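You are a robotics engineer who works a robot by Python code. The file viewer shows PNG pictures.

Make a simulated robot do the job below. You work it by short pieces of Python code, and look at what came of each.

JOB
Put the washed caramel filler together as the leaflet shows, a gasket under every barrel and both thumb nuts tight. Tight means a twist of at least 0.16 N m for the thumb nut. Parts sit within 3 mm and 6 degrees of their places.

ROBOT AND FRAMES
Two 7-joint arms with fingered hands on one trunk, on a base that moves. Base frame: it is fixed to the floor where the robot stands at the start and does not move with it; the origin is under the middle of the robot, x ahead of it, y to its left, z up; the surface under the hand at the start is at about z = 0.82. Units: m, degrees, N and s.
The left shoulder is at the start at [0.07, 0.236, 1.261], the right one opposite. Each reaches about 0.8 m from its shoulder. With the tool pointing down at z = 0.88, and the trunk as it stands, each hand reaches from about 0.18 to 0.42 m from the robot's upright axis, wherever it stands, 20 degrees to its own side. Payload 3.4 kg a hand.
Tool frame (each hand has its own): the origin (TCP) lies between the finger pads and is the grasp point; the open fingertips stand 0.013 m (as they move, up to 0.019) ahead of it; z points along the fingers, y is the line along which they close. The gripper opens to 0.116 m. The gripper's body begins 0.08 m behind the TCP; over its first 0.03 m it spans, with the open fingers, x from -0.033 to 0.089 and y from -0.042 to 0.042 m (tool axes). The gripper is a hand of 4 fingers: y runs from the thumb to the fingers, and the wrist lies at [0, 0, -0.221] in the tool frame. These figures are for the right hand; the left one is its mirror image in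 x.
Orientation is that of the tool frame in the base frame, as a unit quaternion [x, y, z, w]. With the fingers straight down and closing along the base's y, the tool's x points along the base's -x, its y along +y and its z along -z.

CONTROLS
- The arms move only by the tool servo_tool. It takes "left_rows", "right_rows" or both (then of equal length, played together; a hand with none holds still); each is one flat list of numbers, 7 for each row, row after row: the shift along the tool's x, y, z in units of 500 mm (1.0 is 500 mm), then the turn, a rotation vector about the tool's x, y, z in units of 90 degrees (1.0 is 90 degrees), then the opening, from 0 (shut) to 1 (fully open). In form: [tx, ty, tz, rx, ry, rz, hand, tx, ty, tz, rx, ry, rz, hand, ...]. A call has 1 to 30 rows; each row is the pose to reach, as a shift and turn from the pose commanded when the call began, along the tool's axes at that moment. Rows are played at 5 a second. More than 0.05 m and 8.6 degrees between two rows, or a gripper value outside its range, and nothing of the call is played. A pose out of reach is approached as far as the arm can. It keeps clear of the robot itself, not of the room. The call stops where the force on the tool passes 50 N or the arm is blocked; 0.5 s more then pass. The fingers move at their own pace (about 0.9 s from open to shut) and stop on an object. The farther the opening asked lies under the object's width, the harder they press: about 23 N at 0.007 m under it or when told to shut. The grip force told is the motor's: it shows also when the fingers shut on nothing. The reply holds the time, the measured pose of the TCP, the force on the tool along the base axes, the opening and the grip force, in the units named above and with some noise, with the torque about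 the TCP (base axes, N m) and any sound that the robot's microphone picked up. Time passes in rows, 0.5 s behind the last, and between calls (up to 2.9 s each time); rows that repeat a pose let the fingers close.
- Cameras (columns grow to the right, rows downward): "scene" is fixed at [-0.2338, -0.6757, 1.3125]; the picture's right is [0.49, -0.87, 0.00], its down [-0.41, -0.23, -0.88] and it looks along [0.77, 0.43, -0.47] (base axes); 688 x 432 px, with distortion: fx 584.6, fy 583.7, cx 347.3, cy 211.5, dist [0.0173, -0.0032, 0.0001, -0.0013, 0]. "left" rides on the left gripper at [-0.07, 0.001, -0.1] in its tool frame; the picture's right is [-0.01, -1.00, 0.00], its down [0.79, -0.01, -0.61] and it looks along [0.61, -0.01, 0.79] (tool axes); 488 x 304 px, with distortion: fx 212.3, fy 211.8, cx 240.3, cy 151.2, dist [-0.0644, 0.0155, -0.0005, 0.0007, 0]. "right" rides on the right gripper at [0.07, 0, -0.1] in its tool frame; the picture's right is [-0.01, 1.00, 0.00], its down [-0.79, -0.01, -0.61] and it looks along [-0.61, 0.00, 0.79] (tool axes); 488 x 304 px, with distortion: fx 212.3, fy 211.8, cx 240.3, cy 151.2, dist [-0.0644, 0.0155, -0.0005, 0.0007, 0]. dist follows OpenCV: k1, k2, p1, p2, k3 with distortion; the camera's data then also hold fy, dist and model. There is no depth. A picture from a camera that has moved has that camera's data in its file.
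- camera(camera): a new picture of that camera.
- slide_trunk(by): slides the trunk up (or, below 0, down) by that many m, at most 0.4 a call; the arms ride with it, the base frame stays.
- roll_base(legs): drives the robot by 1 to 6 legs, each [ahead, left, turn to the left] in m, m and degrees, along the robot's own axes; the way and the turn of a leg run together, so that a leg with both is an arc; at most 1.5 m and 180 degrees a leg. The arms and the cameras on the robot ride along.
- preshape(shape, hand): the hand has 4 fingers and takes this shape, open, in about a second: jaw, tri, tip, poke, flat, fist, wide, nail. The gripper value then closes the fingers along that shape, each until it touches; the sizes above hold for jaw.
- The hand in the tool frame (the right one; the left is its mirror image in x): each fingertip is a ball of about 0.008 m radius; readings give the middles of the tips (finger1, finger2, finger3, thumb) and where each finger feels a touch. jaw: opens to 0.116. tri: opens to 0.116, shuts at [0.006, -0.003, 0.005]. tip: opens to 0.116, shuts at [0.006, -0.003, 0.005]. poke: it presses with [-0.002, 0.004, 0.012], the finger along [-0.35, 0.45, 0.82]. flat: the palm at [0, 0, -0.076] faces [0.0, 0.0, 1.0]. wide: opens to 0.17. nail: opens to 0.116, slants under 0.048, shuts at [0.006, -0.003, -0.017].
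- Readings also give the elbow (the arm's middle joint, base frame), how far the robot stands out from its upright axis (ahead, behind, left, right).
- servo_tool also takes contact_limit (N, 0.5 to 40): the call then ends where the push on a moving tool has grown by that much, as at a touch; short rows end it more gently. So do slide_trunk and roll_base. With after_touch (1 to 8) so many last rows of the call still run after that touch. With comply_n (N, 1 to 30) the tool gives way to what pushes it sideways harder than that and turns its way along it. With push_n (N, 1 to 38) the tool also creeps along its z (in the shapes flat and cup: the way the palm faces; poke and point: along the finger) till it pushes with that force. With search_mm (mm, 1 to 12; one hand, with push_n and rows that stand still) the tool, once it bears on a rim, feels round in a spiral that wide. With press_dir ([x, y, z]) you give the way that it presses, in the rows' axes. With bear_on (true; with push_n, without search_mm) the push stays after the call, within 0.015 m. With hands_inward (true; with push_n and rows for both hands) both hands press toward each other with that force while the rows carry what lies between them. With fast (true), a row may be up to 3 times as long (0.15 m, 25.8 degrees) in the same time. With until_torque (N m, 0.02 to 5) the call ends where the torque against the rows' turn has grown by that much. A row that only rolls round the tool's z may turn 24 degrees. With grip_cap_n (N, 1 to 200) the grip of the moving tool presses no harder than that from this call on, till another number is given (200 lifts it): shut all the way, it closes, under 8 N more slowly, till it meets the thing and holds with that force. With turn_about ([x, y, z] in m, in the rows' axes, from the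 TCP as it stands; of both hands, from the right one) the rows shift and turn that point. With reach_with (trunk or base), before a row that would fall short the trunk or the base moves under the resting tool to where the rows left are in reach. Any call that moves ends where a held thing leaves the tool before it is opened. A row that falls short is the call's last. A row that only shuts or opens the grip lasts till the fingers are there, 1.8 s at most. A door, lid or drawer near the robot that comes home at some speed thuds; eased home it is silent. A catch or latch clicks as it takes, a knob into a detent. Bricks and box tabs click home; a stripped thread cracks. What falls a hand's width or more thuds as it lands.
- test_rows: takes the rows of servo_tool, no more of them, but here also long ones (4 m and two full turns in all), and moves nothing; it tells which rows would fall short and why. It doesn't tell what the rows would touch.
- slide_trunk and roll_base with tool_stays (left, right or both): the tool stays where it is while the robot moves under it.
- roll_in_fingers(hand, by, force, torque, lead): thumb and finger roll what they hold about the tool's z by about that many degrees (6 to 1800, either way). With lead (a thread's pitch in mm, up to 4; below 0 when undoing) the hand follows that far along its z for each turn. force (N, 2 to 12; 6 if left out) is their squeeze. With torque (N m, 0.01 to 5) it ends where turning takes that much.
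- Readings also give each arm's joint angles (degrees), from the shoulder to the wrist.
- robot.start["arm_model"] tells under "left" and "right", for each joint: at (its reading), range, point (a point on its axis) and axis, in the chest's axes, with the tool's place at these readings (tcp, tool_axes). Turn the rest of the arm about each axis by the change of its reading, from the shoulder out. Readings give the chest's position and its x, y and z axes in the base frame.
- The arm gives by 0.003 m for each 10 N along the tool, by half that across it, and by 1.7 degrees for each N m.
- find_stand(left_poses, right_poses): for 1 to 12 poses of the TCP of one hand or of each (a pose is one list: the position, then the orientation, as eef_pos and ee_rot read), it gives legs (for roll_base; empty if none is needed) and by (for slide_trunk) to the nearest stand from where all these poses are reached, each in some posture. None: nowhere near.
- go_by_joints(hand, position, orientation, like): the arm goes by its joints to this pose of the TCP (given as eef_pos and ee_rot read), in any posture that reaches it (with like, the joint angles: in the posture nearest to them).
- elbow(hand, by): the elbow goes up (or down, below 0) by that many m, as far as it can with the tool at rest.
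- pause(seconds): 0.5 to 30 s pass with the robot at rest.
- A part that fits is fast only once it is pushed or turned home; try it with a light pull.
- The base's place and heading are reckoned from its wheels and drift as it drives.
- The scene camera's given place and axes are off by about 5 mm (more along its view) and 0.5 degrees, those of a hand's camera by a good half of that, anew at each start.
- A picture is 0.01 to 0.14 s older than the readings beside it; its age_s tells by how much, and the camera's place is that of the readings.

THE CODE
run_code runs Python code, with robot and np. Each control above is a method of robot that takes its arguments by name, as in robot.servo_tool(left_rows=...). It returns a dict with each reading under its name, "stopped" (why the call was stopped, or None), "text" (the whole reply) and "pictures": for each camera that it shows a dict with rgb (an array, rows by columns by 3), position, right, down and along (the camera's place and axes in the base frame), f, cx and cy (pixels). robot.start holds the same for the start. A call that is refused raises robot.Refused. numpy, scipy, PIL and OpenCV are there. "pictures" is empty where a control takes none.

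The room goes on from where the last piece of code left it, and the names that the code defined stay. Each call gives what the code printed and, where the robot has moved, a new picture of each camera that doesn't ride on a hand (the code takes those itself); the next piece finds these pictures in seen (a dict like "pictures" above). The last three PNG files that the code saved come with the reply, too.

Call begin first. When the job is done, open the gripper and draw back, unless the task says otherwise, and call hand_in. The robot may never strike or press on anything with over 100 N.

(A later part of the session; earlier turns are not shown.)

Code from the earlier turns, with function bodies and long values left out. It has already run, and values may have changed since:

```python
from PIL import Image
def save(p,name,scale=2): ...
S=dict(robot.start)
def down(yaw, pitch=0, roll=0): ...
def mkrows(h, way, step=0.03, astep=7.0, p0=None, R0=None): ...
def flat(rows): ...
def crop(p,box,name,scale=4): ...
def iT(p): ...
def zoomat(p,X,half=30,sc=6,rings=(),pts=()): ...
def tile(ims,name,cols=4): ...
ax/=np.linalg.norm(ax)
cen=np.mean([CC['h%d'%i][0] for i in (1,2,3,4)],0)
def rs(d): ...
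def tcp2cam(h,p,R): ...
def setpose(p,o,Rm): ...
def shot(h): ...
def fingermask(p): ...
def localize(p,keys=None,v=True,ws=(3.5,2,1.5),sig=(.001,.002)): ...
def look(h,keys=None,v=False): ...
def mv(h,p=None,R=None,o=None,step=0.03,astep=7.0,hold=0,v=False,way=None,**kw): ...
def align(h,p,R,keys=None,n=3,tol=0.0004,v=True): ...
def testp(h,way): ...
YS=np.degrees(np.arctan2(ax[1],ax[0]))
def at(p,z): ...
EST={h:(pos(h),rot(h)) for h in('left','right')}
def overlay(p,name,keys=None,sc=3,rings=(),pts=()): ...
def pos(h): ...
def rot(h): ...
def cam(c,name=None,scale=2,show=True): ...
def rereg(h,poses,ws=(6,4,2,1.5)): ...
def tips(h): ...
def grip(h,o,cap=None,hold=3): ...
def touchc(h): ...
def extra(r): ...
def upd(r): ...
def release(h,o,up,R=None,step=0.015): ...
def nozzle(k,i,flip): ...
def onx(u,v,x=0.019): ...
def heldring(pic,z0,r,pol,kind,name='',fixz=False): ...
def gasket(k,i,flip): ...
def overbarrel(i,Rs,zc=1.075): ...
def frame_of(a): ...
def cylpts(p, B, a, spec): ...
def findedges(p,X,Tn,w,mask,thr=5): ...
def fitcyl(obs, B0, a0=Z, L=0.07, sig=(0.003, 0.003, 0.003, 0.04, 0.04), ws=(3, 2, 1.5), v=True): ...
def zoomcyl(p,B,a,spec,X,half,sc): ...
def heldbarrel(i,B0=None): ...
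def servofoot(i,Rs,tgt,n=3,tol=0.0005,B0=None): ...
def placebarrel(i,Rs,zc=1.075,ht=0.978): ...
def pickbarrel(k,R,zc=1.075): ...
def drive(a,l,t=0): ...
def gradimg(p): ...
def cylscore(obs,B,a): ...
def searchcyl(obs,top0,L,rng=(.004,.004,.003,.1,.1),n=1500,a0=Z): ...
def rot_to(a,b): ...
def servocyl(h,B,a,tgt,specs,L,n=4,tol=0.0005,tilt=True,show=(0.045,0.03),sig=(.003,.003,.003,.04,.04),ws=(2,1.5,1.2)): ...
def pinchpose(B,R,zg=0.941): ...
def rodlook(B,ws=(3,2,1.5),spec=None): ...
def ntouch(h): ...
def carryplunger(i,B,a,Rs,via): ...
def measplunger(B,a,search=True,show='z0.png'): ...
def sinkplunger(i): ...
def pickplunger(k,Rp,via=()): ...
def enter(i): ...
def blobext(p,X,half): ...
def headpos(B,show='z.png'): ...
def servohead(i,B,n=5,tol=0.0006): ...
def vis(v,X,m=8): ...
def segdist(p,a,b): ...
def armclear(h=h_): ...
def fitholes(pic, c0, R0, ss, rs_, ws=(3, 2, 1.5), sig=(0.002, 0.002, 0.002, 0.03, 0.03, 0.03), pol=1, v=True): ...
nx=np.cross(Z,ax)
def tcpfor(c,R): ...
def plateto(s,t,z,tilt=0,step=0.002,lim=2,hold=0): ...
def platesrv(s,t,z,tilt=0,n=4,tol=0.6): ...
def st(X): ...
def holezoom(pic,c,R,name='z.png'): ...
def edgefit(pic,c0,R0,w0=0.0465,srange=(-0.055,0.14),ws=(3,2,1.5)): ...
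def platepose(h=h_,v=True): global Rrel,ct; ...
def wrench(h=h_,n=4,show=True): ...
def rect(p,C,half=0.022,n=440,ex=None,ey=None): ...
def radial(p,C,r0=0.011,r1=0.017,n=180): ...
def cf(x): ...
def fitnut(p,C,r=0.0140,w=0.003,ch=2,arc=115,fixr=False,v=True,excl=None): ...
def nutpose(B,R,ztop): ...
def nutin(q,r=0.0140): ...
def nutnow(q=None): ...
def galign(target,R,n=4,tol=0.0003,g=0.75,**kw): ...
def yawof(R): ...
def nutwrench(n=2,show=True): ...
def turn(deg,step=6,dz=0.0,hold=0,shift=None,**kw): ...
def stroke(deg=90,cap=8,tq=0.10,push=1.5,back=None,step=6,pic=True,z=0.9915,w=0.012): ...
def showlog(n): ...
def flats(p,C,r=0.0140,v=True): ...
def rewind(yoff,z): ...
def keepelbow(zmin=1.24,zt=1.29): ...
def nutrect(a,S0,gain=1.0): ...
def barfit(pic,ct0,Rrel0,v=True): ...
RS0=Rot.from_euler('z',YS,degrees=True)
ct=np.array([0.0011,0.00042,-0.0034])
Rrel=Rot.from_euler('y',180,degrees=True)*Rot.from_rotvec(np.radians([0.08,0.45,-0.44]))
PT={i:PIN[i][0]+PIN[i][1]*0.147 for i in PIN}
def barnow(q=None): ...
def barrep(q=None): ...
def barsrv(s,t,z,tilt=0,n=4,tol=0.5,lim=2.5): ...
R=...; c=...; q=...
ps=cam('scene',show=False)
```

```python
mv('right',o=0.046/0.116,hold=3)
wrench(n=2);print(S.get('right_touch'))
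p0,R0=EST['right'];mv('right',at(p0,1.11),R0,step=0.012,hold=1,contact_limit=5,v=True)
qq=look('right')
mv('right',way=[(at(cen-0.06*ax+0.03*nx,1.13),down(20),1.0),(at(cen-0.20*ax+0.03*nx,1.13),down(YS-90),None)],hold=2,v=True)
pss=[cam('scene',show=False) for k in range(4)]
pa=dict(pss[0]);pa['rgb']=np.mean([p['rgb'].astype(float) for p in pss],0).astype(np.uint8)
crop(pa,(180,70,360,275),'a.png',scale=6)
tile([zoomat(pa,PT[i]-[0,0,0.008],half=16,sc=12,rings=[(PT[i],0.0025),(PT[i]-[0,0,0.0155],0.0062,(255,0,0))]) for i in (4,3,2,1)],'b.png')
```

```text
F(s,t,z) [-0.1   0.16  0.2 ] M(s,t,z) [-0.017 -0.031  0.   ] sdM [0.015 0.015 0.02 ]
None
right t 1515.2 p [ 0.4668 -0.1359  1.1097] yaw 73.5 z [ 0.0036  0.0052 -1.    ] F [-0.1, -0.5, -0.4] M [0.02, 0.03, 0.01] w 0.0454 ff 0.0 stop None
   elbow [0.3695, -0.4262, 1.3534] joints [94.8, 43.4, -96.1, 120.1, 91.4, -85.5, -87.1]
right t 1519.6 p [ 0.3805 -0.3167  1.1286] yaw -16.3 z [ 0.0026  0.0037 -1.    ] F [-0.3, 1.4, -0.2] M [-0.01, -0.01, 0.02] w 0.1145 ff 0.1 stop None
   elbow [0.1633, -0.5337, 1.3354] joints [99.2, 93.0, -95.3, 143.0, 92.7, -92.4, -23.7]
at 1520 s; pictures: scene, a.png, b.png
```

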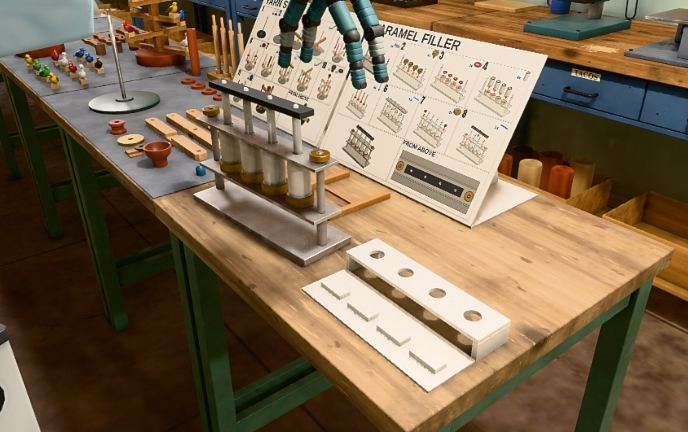

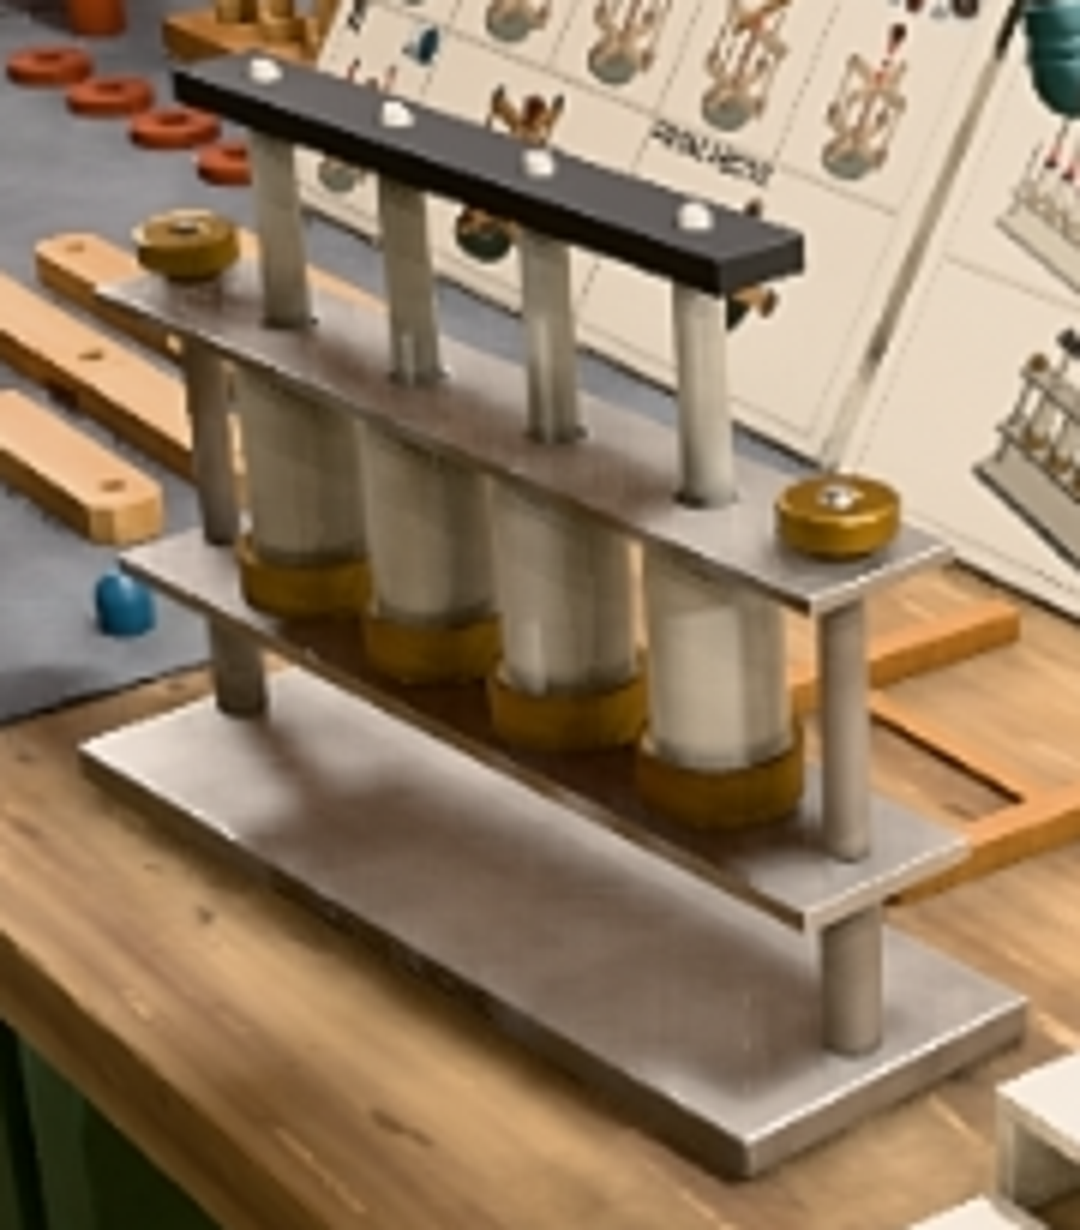

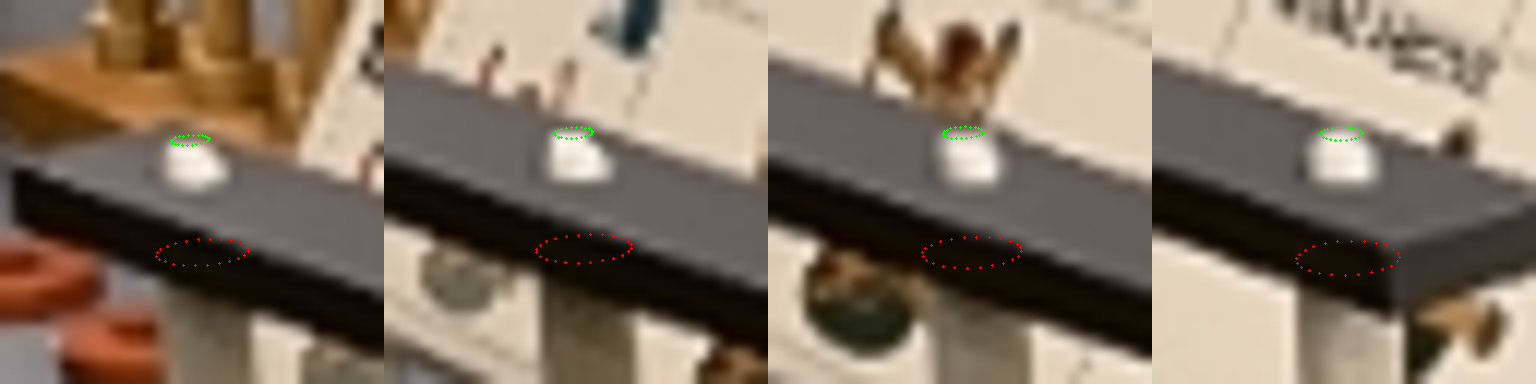

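```python
x,y,hd=S['robot x, y, heading']
drive(0.0-x,0.0-y)
print(S['chest position'],iT(pos('right')),iT(pos('left')))
def campose(Ccam,yaw,pitch):
    R=down(yaw,pitch);return Ccam-R.apply([0.07,0,-0.1]),R
for s_ in (-0.06,0.0,0.06,0.12):
  for pitch in (35,45):
    p_,R_=campose(at(cen+s_*ax+0.21*nx,1.04),YS-90,pitch)
    print(s_,pitch,st(p_),end=' ');testp('right',[(at(p_,1.10),R_),(p_,R_)])
```

```text
[0.0056, 0.003, 0.3] None
[0.0044, 0.0015, 1.3343] [ 0.3918 -0.1596  1.1272] [0.1008 0.4032 1.1961]
-0.06 35 [-60.   95.3 998.2] 4 right hand would fall short: row 1, 2, 3, 4 (row 1: joint 4 at its end (1 is at the shoulder); short by 0.063 m and 16.0 degrees; another posture of the arm reaches the last pose; with reach_with the robot looks for a place from which the rows are in reach)
-0.06 45 [ -60.    89.8 1018.8] 4 right hand would fall short: row 1, 2, 3, 4 (row 1: joint 4 at its end (1 is at the shoulder); short by 0.041 m and 13.0 degrees; another posture of the arm reaches the last pose; with reach_with the robot looks for a place from which the rows are in reach)
0.0 35 [ -0.   95.3 998.2] 4 right hand would fall short: row 1, 2, 3, 4 (row 1: joint 4 at its end (1 is at the shoulder); short by 0.089 m and 16.0 degrees; another posture of the arm reaches the last pose; with reach_with the robot looks for a place from which the rows are in reach)
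0.0 45 [  -0.    89.8 1018.8] 4 right hand would fall short: row 1, 2, 3, 4 (row 1: joint 4 at its end (1 is at the shoulder); short by 0.058 m and 13.0 degrees; another posture of the arm reaches the last pose; with reach_with the robot looks for a place from which the rows are in reach)
0.06 35 [ 60.   95.3 998.2] 5 right hand would fall short: row 1, 2, 3, 4 (row 1: joint 4 at its end (1 is at the shoulder); short by 0.071 m and 10.0 degrees; another posture of the arm reaches the last pose; with reach_with the robot looks for a place from which the rows are in reach)
0.06 45 [  60.    89.8 1018.8] 4 right hand would fall short: row 1, 2, 3, 4 (row 1: joint 4 at its end (1 is at the shoulder); short by 0.075 m and 13.0 degrees; another posture of the arm reaches the last pose; with reach_with the robot looks for a place from which the rows are in reach)
0.12 35 [120.   95.3 998.2] 6 right hand would fall short: row 1, 2 (row 1: joint 4 at its end (1 is at the shoulder); short by 0.06 m and 6.0 degrees; another posture of the arm reaches the last pose; with reach_with the robot looks for a place from which the rows are in reach)
0.12 45 [ 120.    89.8 1018.8] 5 right hand would fall short: row 1, 2, 3, 4 (row 1: joint 4 at its end (1 is at the shoulder); short by 0.065 m and 10.0 degrees; another posture of the arm reaches the last pose; with reach_with the robot looks for a place from which the rows are in reach)
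at 1523 s; pictures: scene
```

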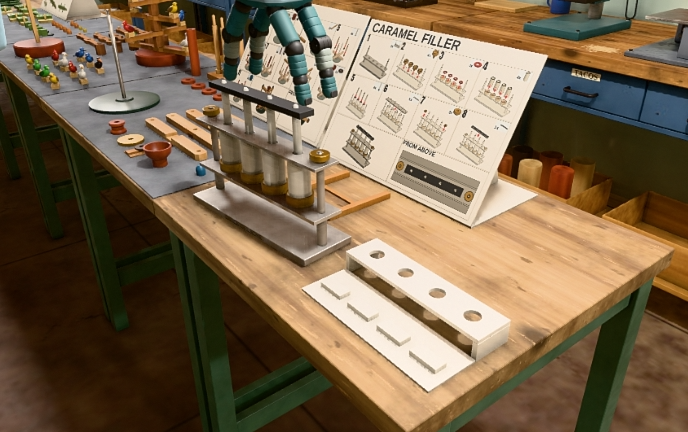

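```python
opts=[]
for az in (25,40,55):
  for pitch in (35,45):
    d=np.array([np.cos(np.radians(az)),np.sin(np.radians(az)),0])
    p_,R_=campose(at(cen-0.115*ax,1.038)-0.24*d,az,pitch)
    print('R',az,pitch,st(p_),end=' ');testp('right',[(at(p_,1.10),R_),(p_,R_)])
def camposeL(Ccam,yaw,pitch):
    R=down(yaw+180,-pitch);return Ccam-R.apply([-0.07,0,-0.1]),R
print(rot('left').as_matrix().round(2),pos('left'),S['left_joint angles'])
for az in (-30,-50,-70):
  for pitch in (35,45):
    d=np.array([np.cos(np.radians(az)),np.sin(np.radians(az)),0])
    p_,R_=camposeL(at(cen+0.115*ax,1.038)-0.24*d,az,pitch)
    print('L',az,pitch,st(p_),end=' ');testp('left',[(at(p_,1.10),R_),(p_,R_)])
```

```text
R 25 35 [-198.2   93.7  996.2] 5 right hand would fall short: row 1, 2, 3, 4, 5 (row 1: joint 4 at its end (1 is at the shoulder); short by 0.008 m and 15.0 degrees; another posture of the arm reaches the last pose; with reach_with the robot looks for a place from which the rows are in reach)
R 25 45 [-194.6   89.5 1016.8] 5 right hand would fall short: row 1, 2, 3, 4, 5 (row 1: joint 4 at its end (1 is at the shoulder); short by 0.006 m and 13.0 degrees; the last pose is in reach with the trunk moved by 0.05 m; with reach_with the robot looks for a place from which the rows are in reach)
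R 40 35 [-219.6   68.9  996.2] 6 right hand would fall short: row 1, 2, 3, 4, 5, 6 (row 1: joint 4 at its end (1 is at the shoulder); short by 0.006 m and 10.0 degrees; another posture of the arm reaches the last pose; with reach_with the robot looks for a place from which the rows are in reach)
R 40 45 [-215.    65.9 1016.8] 5 right hand would fall short: row 1, 2, 3, 4, 5 (row 1: joint 4 at its end (1 is at the shoulder); short by 0.008 m and 13.0 degrees; another posture of the arm reaches the last pose; with reach_with the robot looks for a place from which the rows are in reach)
R 55 35 [-233.9   39.5  996.2] 6 every row is in reach
R 55 45 [-228.7   37.8 1016.8] 6 right hand would fall short: row 1, 2, 3 (row 1: joint 4 at its end (1 is at the shoulder); short by 0.007 m and 8.0 degrees; another posture of the arm reaches the last pose; with reach_with the robot looks for a place from which the rows are in reach)
[[-0.83 -0.56 -0.06]
 [-0.56  0.83 -0.07]
 [ 0.09 -0.02 -1.  ]] [0.2433 0.337  1.1961] [98.6, 109.4, -76.3, 144.8, -68.1, 105.0, -17.4]
L -30 35 [144.  121.9 996.2] 8 left hand would fall short: row 1, 2, 3, 4, 5, 6, 7, 8 (row 1: joint 4 at its end (1 is at the shoulder); short by 0.058 m and 20.0 degrees; another posture of the arm reaches the last pose; with reach_with the robot looks for a place from which the rows are in reach)
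L -30 45 [ 142.7  116.5 1016.8] 7 left hand would fall short: row 1, 2, 3, 4, 5, 6, 7 (row 1: joint 4 at its end (1 is at the shoulder); short by 0.059 m and 20.0 degrees; another posture of the arm reaches the last pose; with reach_with the robot looks for a place from which the rows are in reach)
L -50 35 [183.9 104.6 996.2] 7 every row is in reach
L -50 45 [ 180.9  100.  1016.8] 7 every row is in reach
L -70 35 [215.6  74.8 996.2] 7 every row is in reach
L -70 45 [ 211.1   71.5 1016.8] 6 every row is in reach
at 1523 s; pictures: scene
```

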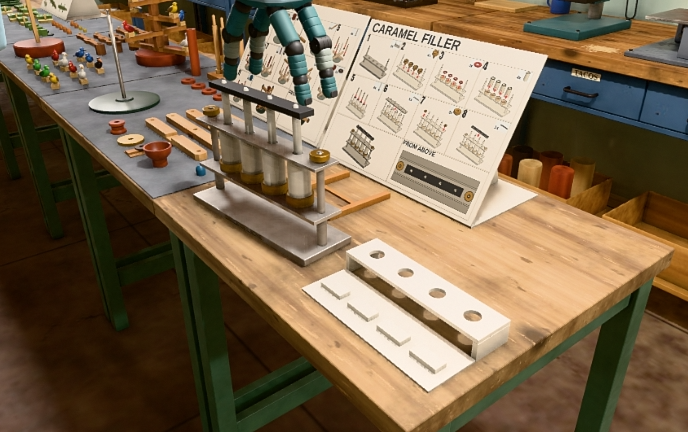

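```python
az=-50;d=np.array([np.cos(np.radians(az)),np.sin(np.radians(az)),0])
pL,RLv=camposeL(at(cen+0.10*ax,1.036)-0.24*d,az,45)
pL2=at(pL,pL[2]-0.045)
print(st(pL),iT(pL));testp('left',[(at(pL,1.10),RLv),(pL,RLv),(pL2,RLv)])
EST['left']=(pos('left'),rot('left'));HOME_L=(pos('left').copy(),rot('left'))
mv('left',at(pL,1.11),RLv,o=1.0,step=0.025,astep=6,hold=1,v=True)
l0=cam('left',show=False)
mv('left',pL,RLv,step=0.015,hold=2,contact_limit=5,v=True)
l1=cam('left',show=False);print(st(l1['position']))
save(l1,'a.png',3)
```

```text
[ 165.9  100.  1014.8] [0.3675 0.2032 1.0148]
8 every row is in reach
left t 1527.4 p [0.4171 0.0522 1.1109] yaw 130.1 z [ 0.4544 -0.5422 -0.7068] F [-0.9, 0.1, -0.5] M [0.0, 0.0, -0.01] w 0.1158 ff 0.0 stop None
   elbow [0.2261, 0.4599, 1.296] joints [77.1, 60.5, -92.0, 138.4, -131.3, 48.1, 130.0]
left t 1531.8 p [0.417  0.0531 1.0153] yaw 130.1 z [ 0.4544 -0.5422 -0.7068] F [-0.1, 0.1, 0.1] M [0.04, 0.02, -0.02] w 0.1158 ff 0.1 stop None
   elbow [0.2252, 0.4484, 1.252] joints [62.4, 56.8, -96.6, 129.1, -151.1, 39.6, 133.6]
[ 230.5  197.  1037. ]
at 1532 s; pictures: scene, a.png
```

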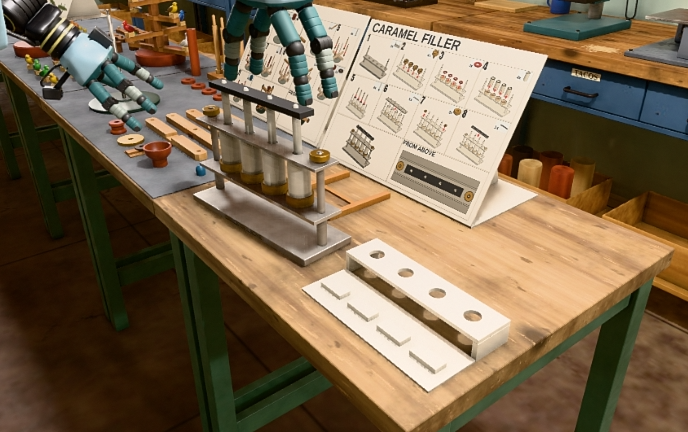

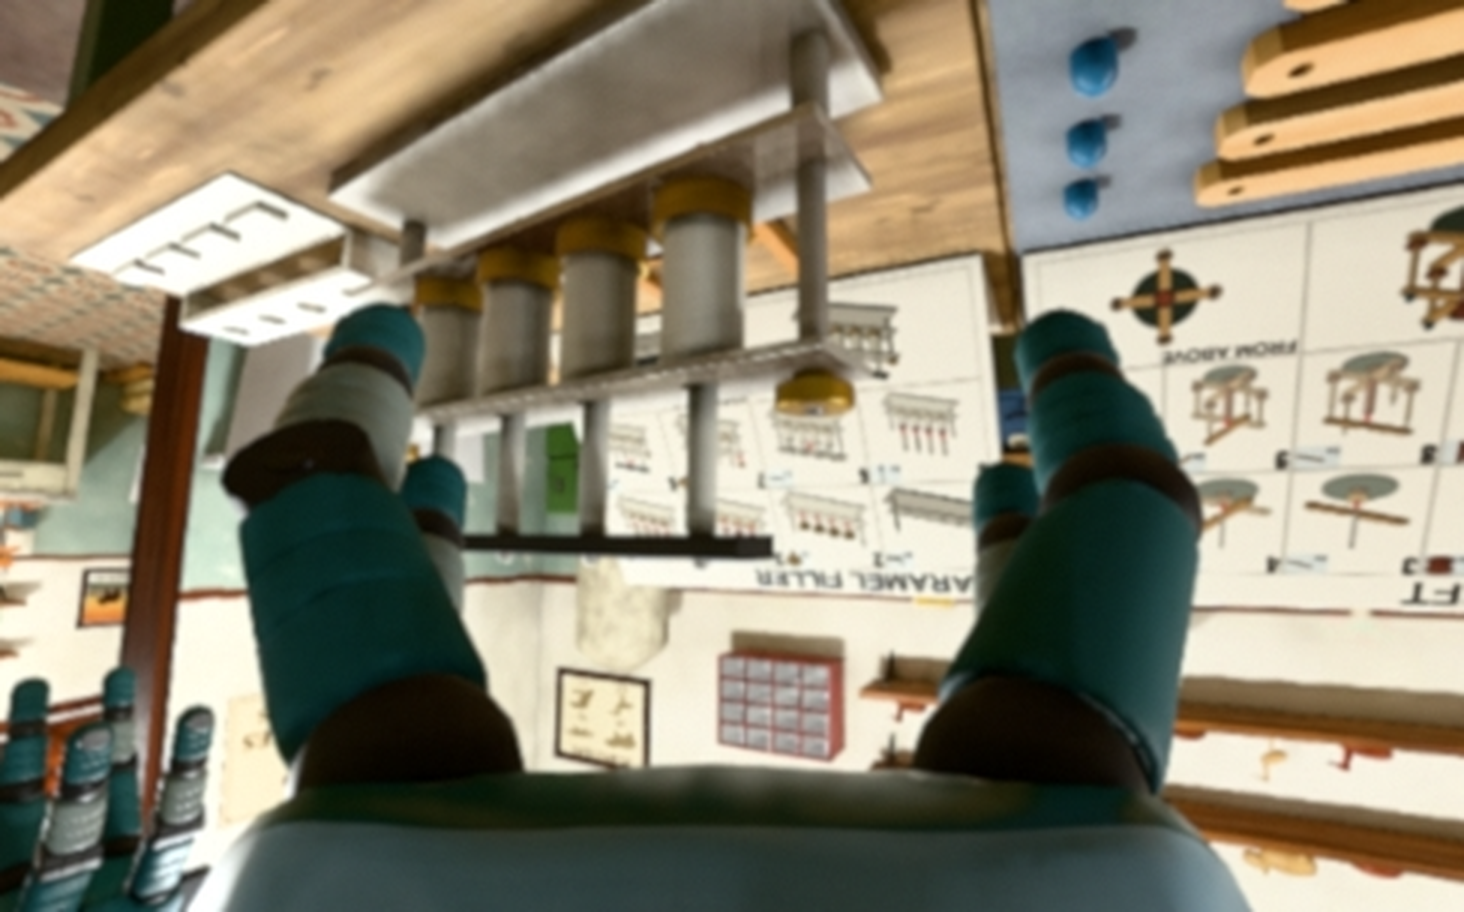

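```python
pL3=at(pL,pL[2]-0.058)
testp('left',[(pL3,RLv)])
mv('left',pL3,RLv,step=0.015,hold=2,contact_limit=5,v=True)
ls=[cam('left',show=False) for k in range(3)];l2=dict(ls[0]);l2['rgb']=np.mean([p['rgb'].astype(float) for p in ls],0).astype(np.uint8);print(st(l2['position']))
mv('left',at(pL,1.12),RLv,step=0.02,hold=1,v=True)
def up(p,box,sc): 
    im=Image.fromarray(p['rgb']).crop(box).rotate(180);return np.array(im.resize((im.width*sc,im.height*sc),Image.BICUBIC))
Image.fromarray(up(l1,(130,105,300,200),8)).save('a.png')
Image.fromarray(up(l2,(125,85,310,235),7)).save('b.png')
```

```text
1 every row is in reach
left t 1534.7 p [0.4171 0.0523 0.9574] yaw 130.1 z [ 0.4544 -0.5422 -0.7068] F [0.4, -0.2, 0.0] M [0.02, 0.01, -0.02] w 0.1158 ff 0.0 stop None
   elbow [0.2215, 0.4383, 1.2237] joints [54.2, 53.1, -97.2, 120.8, -161.0, 34.5, 136.4]
[229.3 199.2 977.6]
left t 1537.0 p [0.4168 0.0514 1.1186] yaw 130.2 z [ 0.4539 -0.5397 -0.709 ] F [-0.1, 0.1, 0.2] M [0.02, -0.01, 0.0] w 0.1158 ff 0.1 stop None
   elbow [0.2254, 0.4609, 1.2989] joints [75.2, 60.4, -88.9, 138.8, -130.2, 49.7, 129.0]
at 1537 s; pictures: scene, a.png, b.png
```

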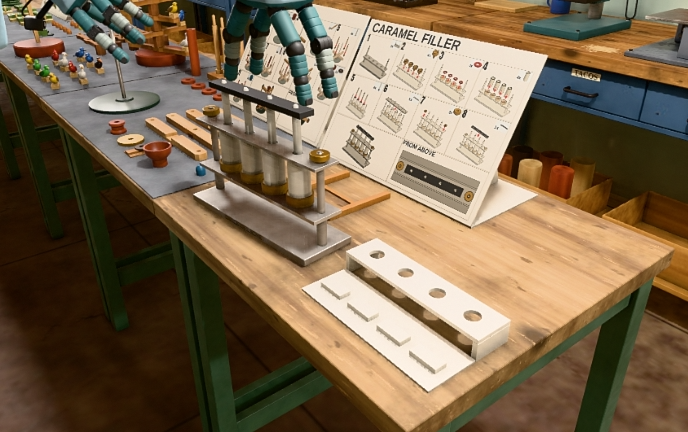

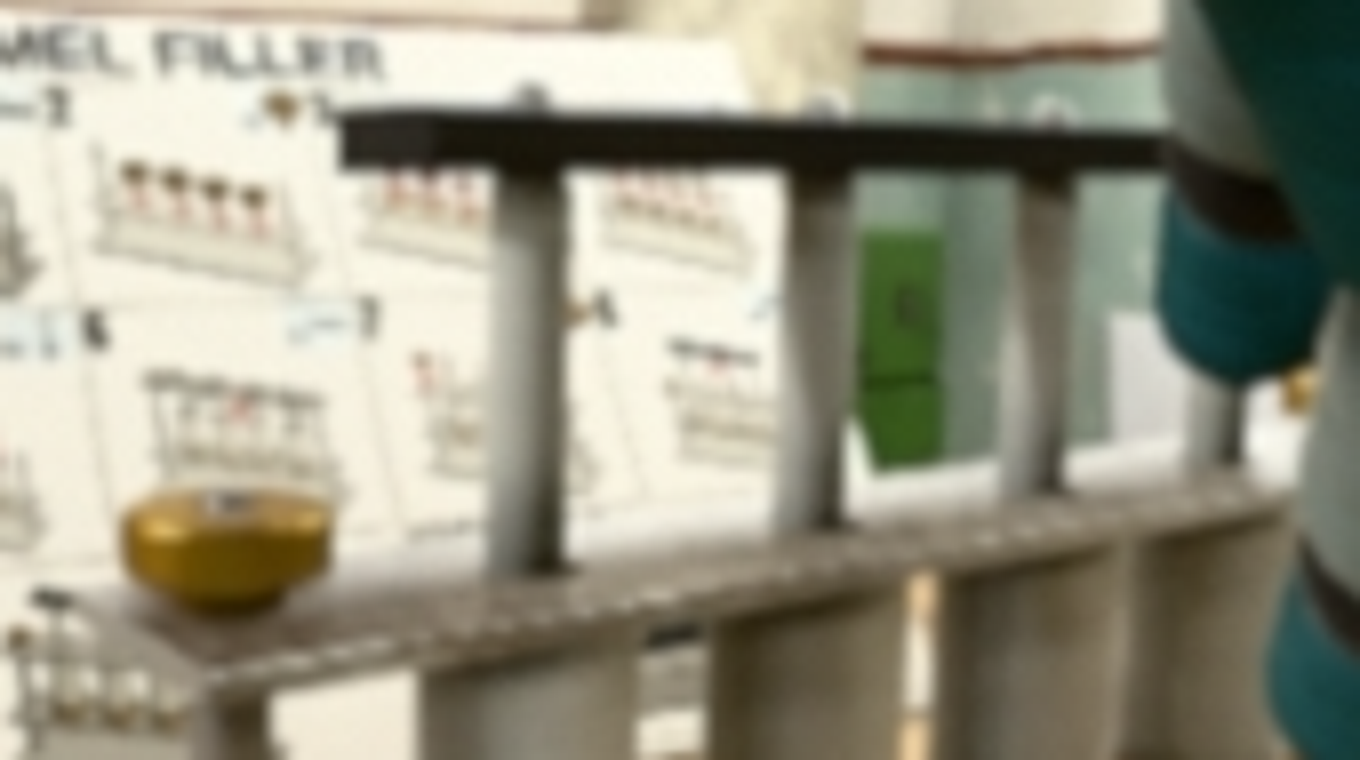

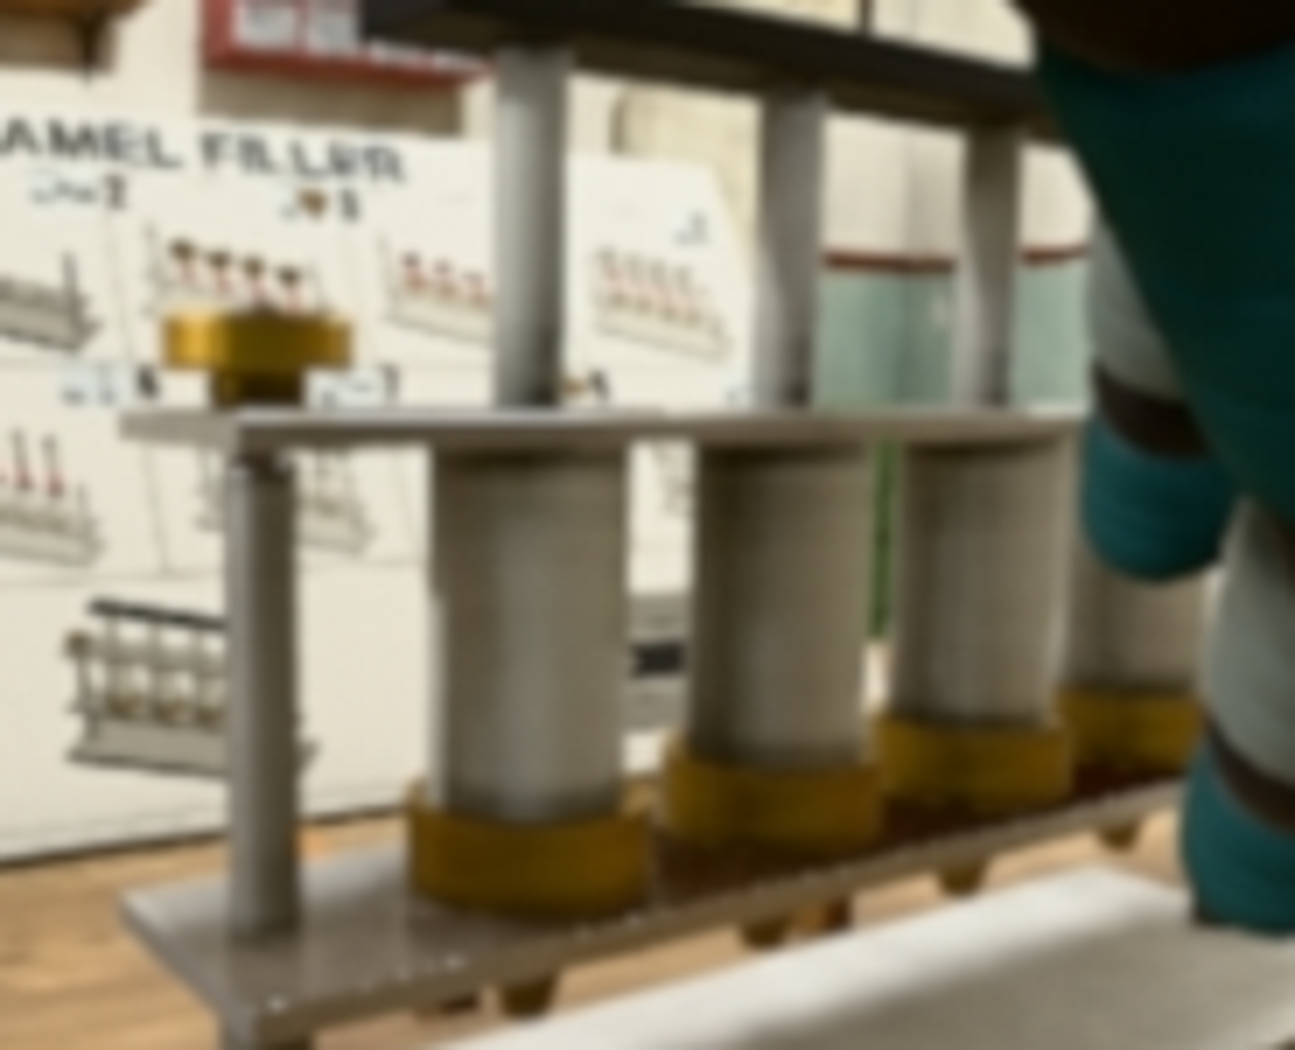

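```python
pl=np.array([0.27,0.33,1.18]);Rl=down(155)
testp('left',[(pl,Rl)])
mv('left',pl,Rl,o=1.0,step=0.025,astep=6,hold=1,v=True)
pr=np.array([0.30,-0.42,1.16]);Rr=down(-25)
testp('right',[(pr,Rr)])
mv('right',pr,Rr,o=1.0,step=0.025,hold=1,v=True)
upd(robot.pause(seconds=3))
pf=cam('scene',show=False)
s0=robot.start['pictures']['scene']['rgb']
im=np.vstack([s0,pf['rgb']]);Image.fromarray(im).resize((1376,1728),Image.LANCZOS).save('a.png')
print(iT(pos('left')),iT(pos('right')),S['left_grip_width'],S['right_grip_width'])
```

```text
4 left hand would fall short: row 1, 2, 3, 4 (row 1: joint 4 at its end (1 is at the shoulder); short by 0.026 m and 4.0 degrees; the last pose is in reach with the trunk moved by -0.05 m; with reach_with the robot looks for a place from which the rows are in reach)
  >> left hand out of reach, approached as far as the arm can: row 3 (row 3: joint 4 at its end (1 is at the shoulder); short by 0.023 m and 3.0 degrees)
left t 1538.2 p [0.3932 0.0968 1.1294] yaw 134.8 z [ 0.4053 -0.4558 -0.7925] F [0.0, 0.8, 0.7] M [-0.02, 0.0, 0.04] w 0.1158 ff 0.0 stop None
   elbow [0.1954, 0.4809, 1.3131] joints [78.7, 68.8, -86.3, 143.9, -117.4, 56.3, 125.3]
2 every row is in reach
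right t 1540.7 p [ 0.301  -0.4185  1.159 ] yaw -24.8 z [ 0.002  -0.0004 -1.    ] F [-0.4, 0.6, 0.1] M [0.0, 0.01, 0.06] w 0.1145 ff 0.1 stop None
   elbow [0.0131, -0.5008, 1.3257] joints [99.8, 109.0, -88.1, 130.1, 94.7, -100.4, -43.6]
[0.3285 0.2349 1.1304] [ 0.4349 -0.2767  1.159 ] 0.1158 0.1145
at 1544 s; pictures: scene, a.png
```

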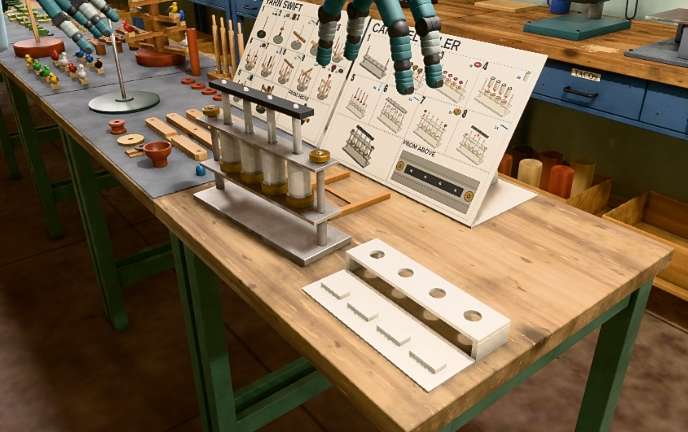

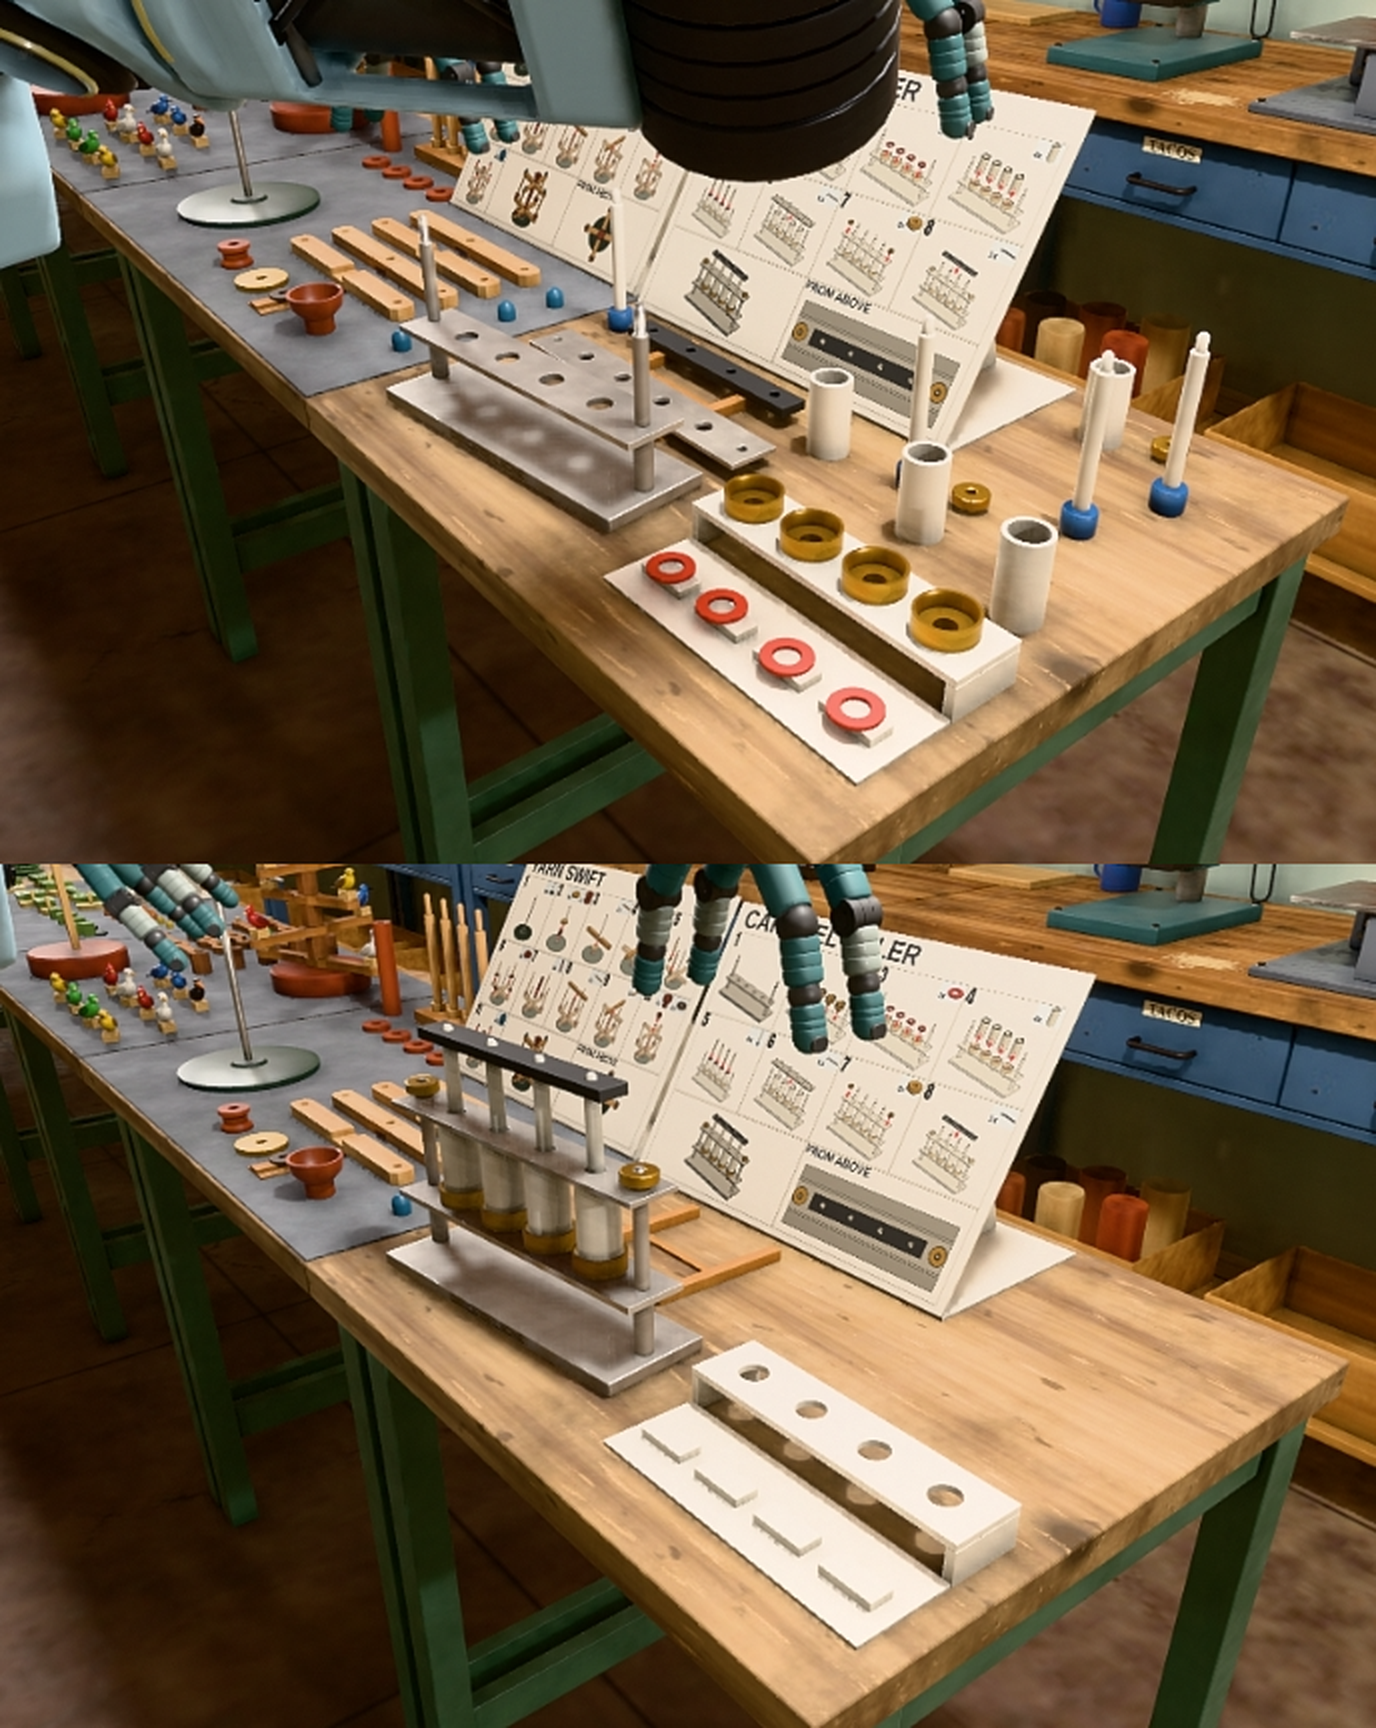

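```python
way=[(np.array([0.42,0.16,1.15]),down(145,-15)),(np.array([0.38,0.31,1.17]),down(155))]
rows,_=mkrows('left',[(a,b,None) for a,b in way],step=0.03,astep=7)
t=robot.test_rows(left_rows=flat(rows))['text'].split('\n')[0];print(t)
if 'every row' in t:
    EST['left']=(pos('left'),rot('left'))
    mv('left',way=[(a,b,1.0) for a,b in way],step=0.03,astep=7,hold=1,v=True)
upd(robot.pause(seconds=2))
pf=cam('scene',show=False);crop(pf,(170,55,400,285),'a.png',scale=4)
print(iT(pos('left')),iT(pos('right')),S.get('left_touch'),S.get('right_touch'))
```

```text
every row is in reach
left t 1546.4 p [0.381  0.311  1.1683] yaw 154.9 z [ 0.003  -0.0048 -1.    ] F [0.1, -0.2, 0.6] M [0.03, -0.01, 0.0] w 0.1158 ff 0.0 stop None
   elbow [0.1466, 0.5006, 1.3413] joints [91.8, 79.9, -80.9, 124.3, -83.5, 98.5, 109.9]
[0.2377 0.4305 1.168 ] [ 0.4347 -0.2764  1.1592] None None
at 1548 s; pictures: scene, a.png
```

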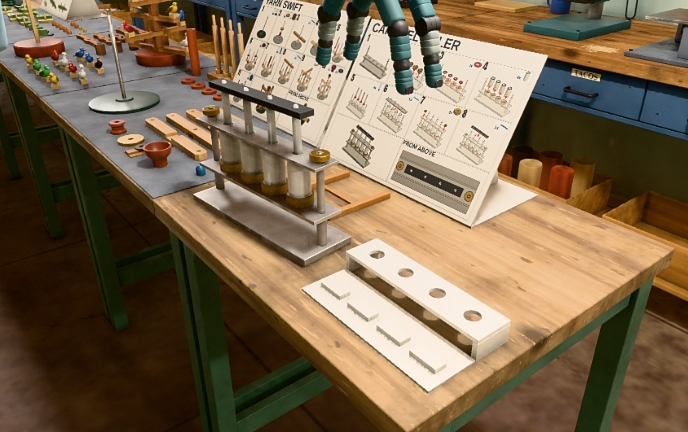

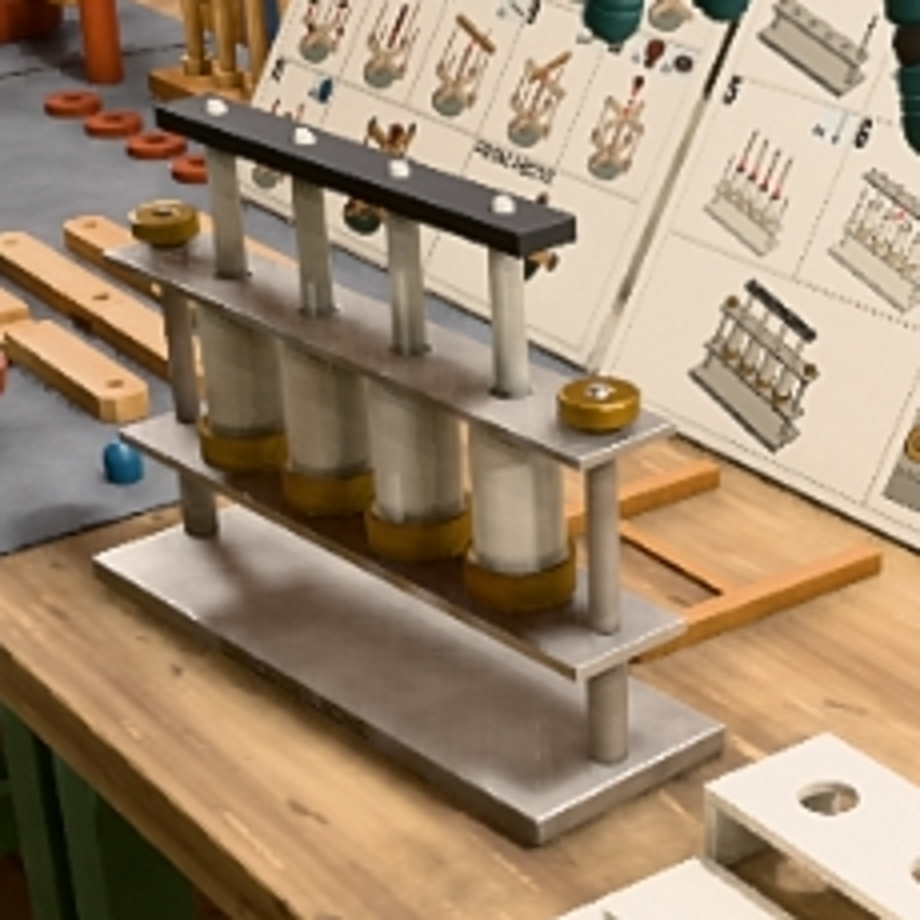

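Request:
hand_in()

```text
Handed in.
```

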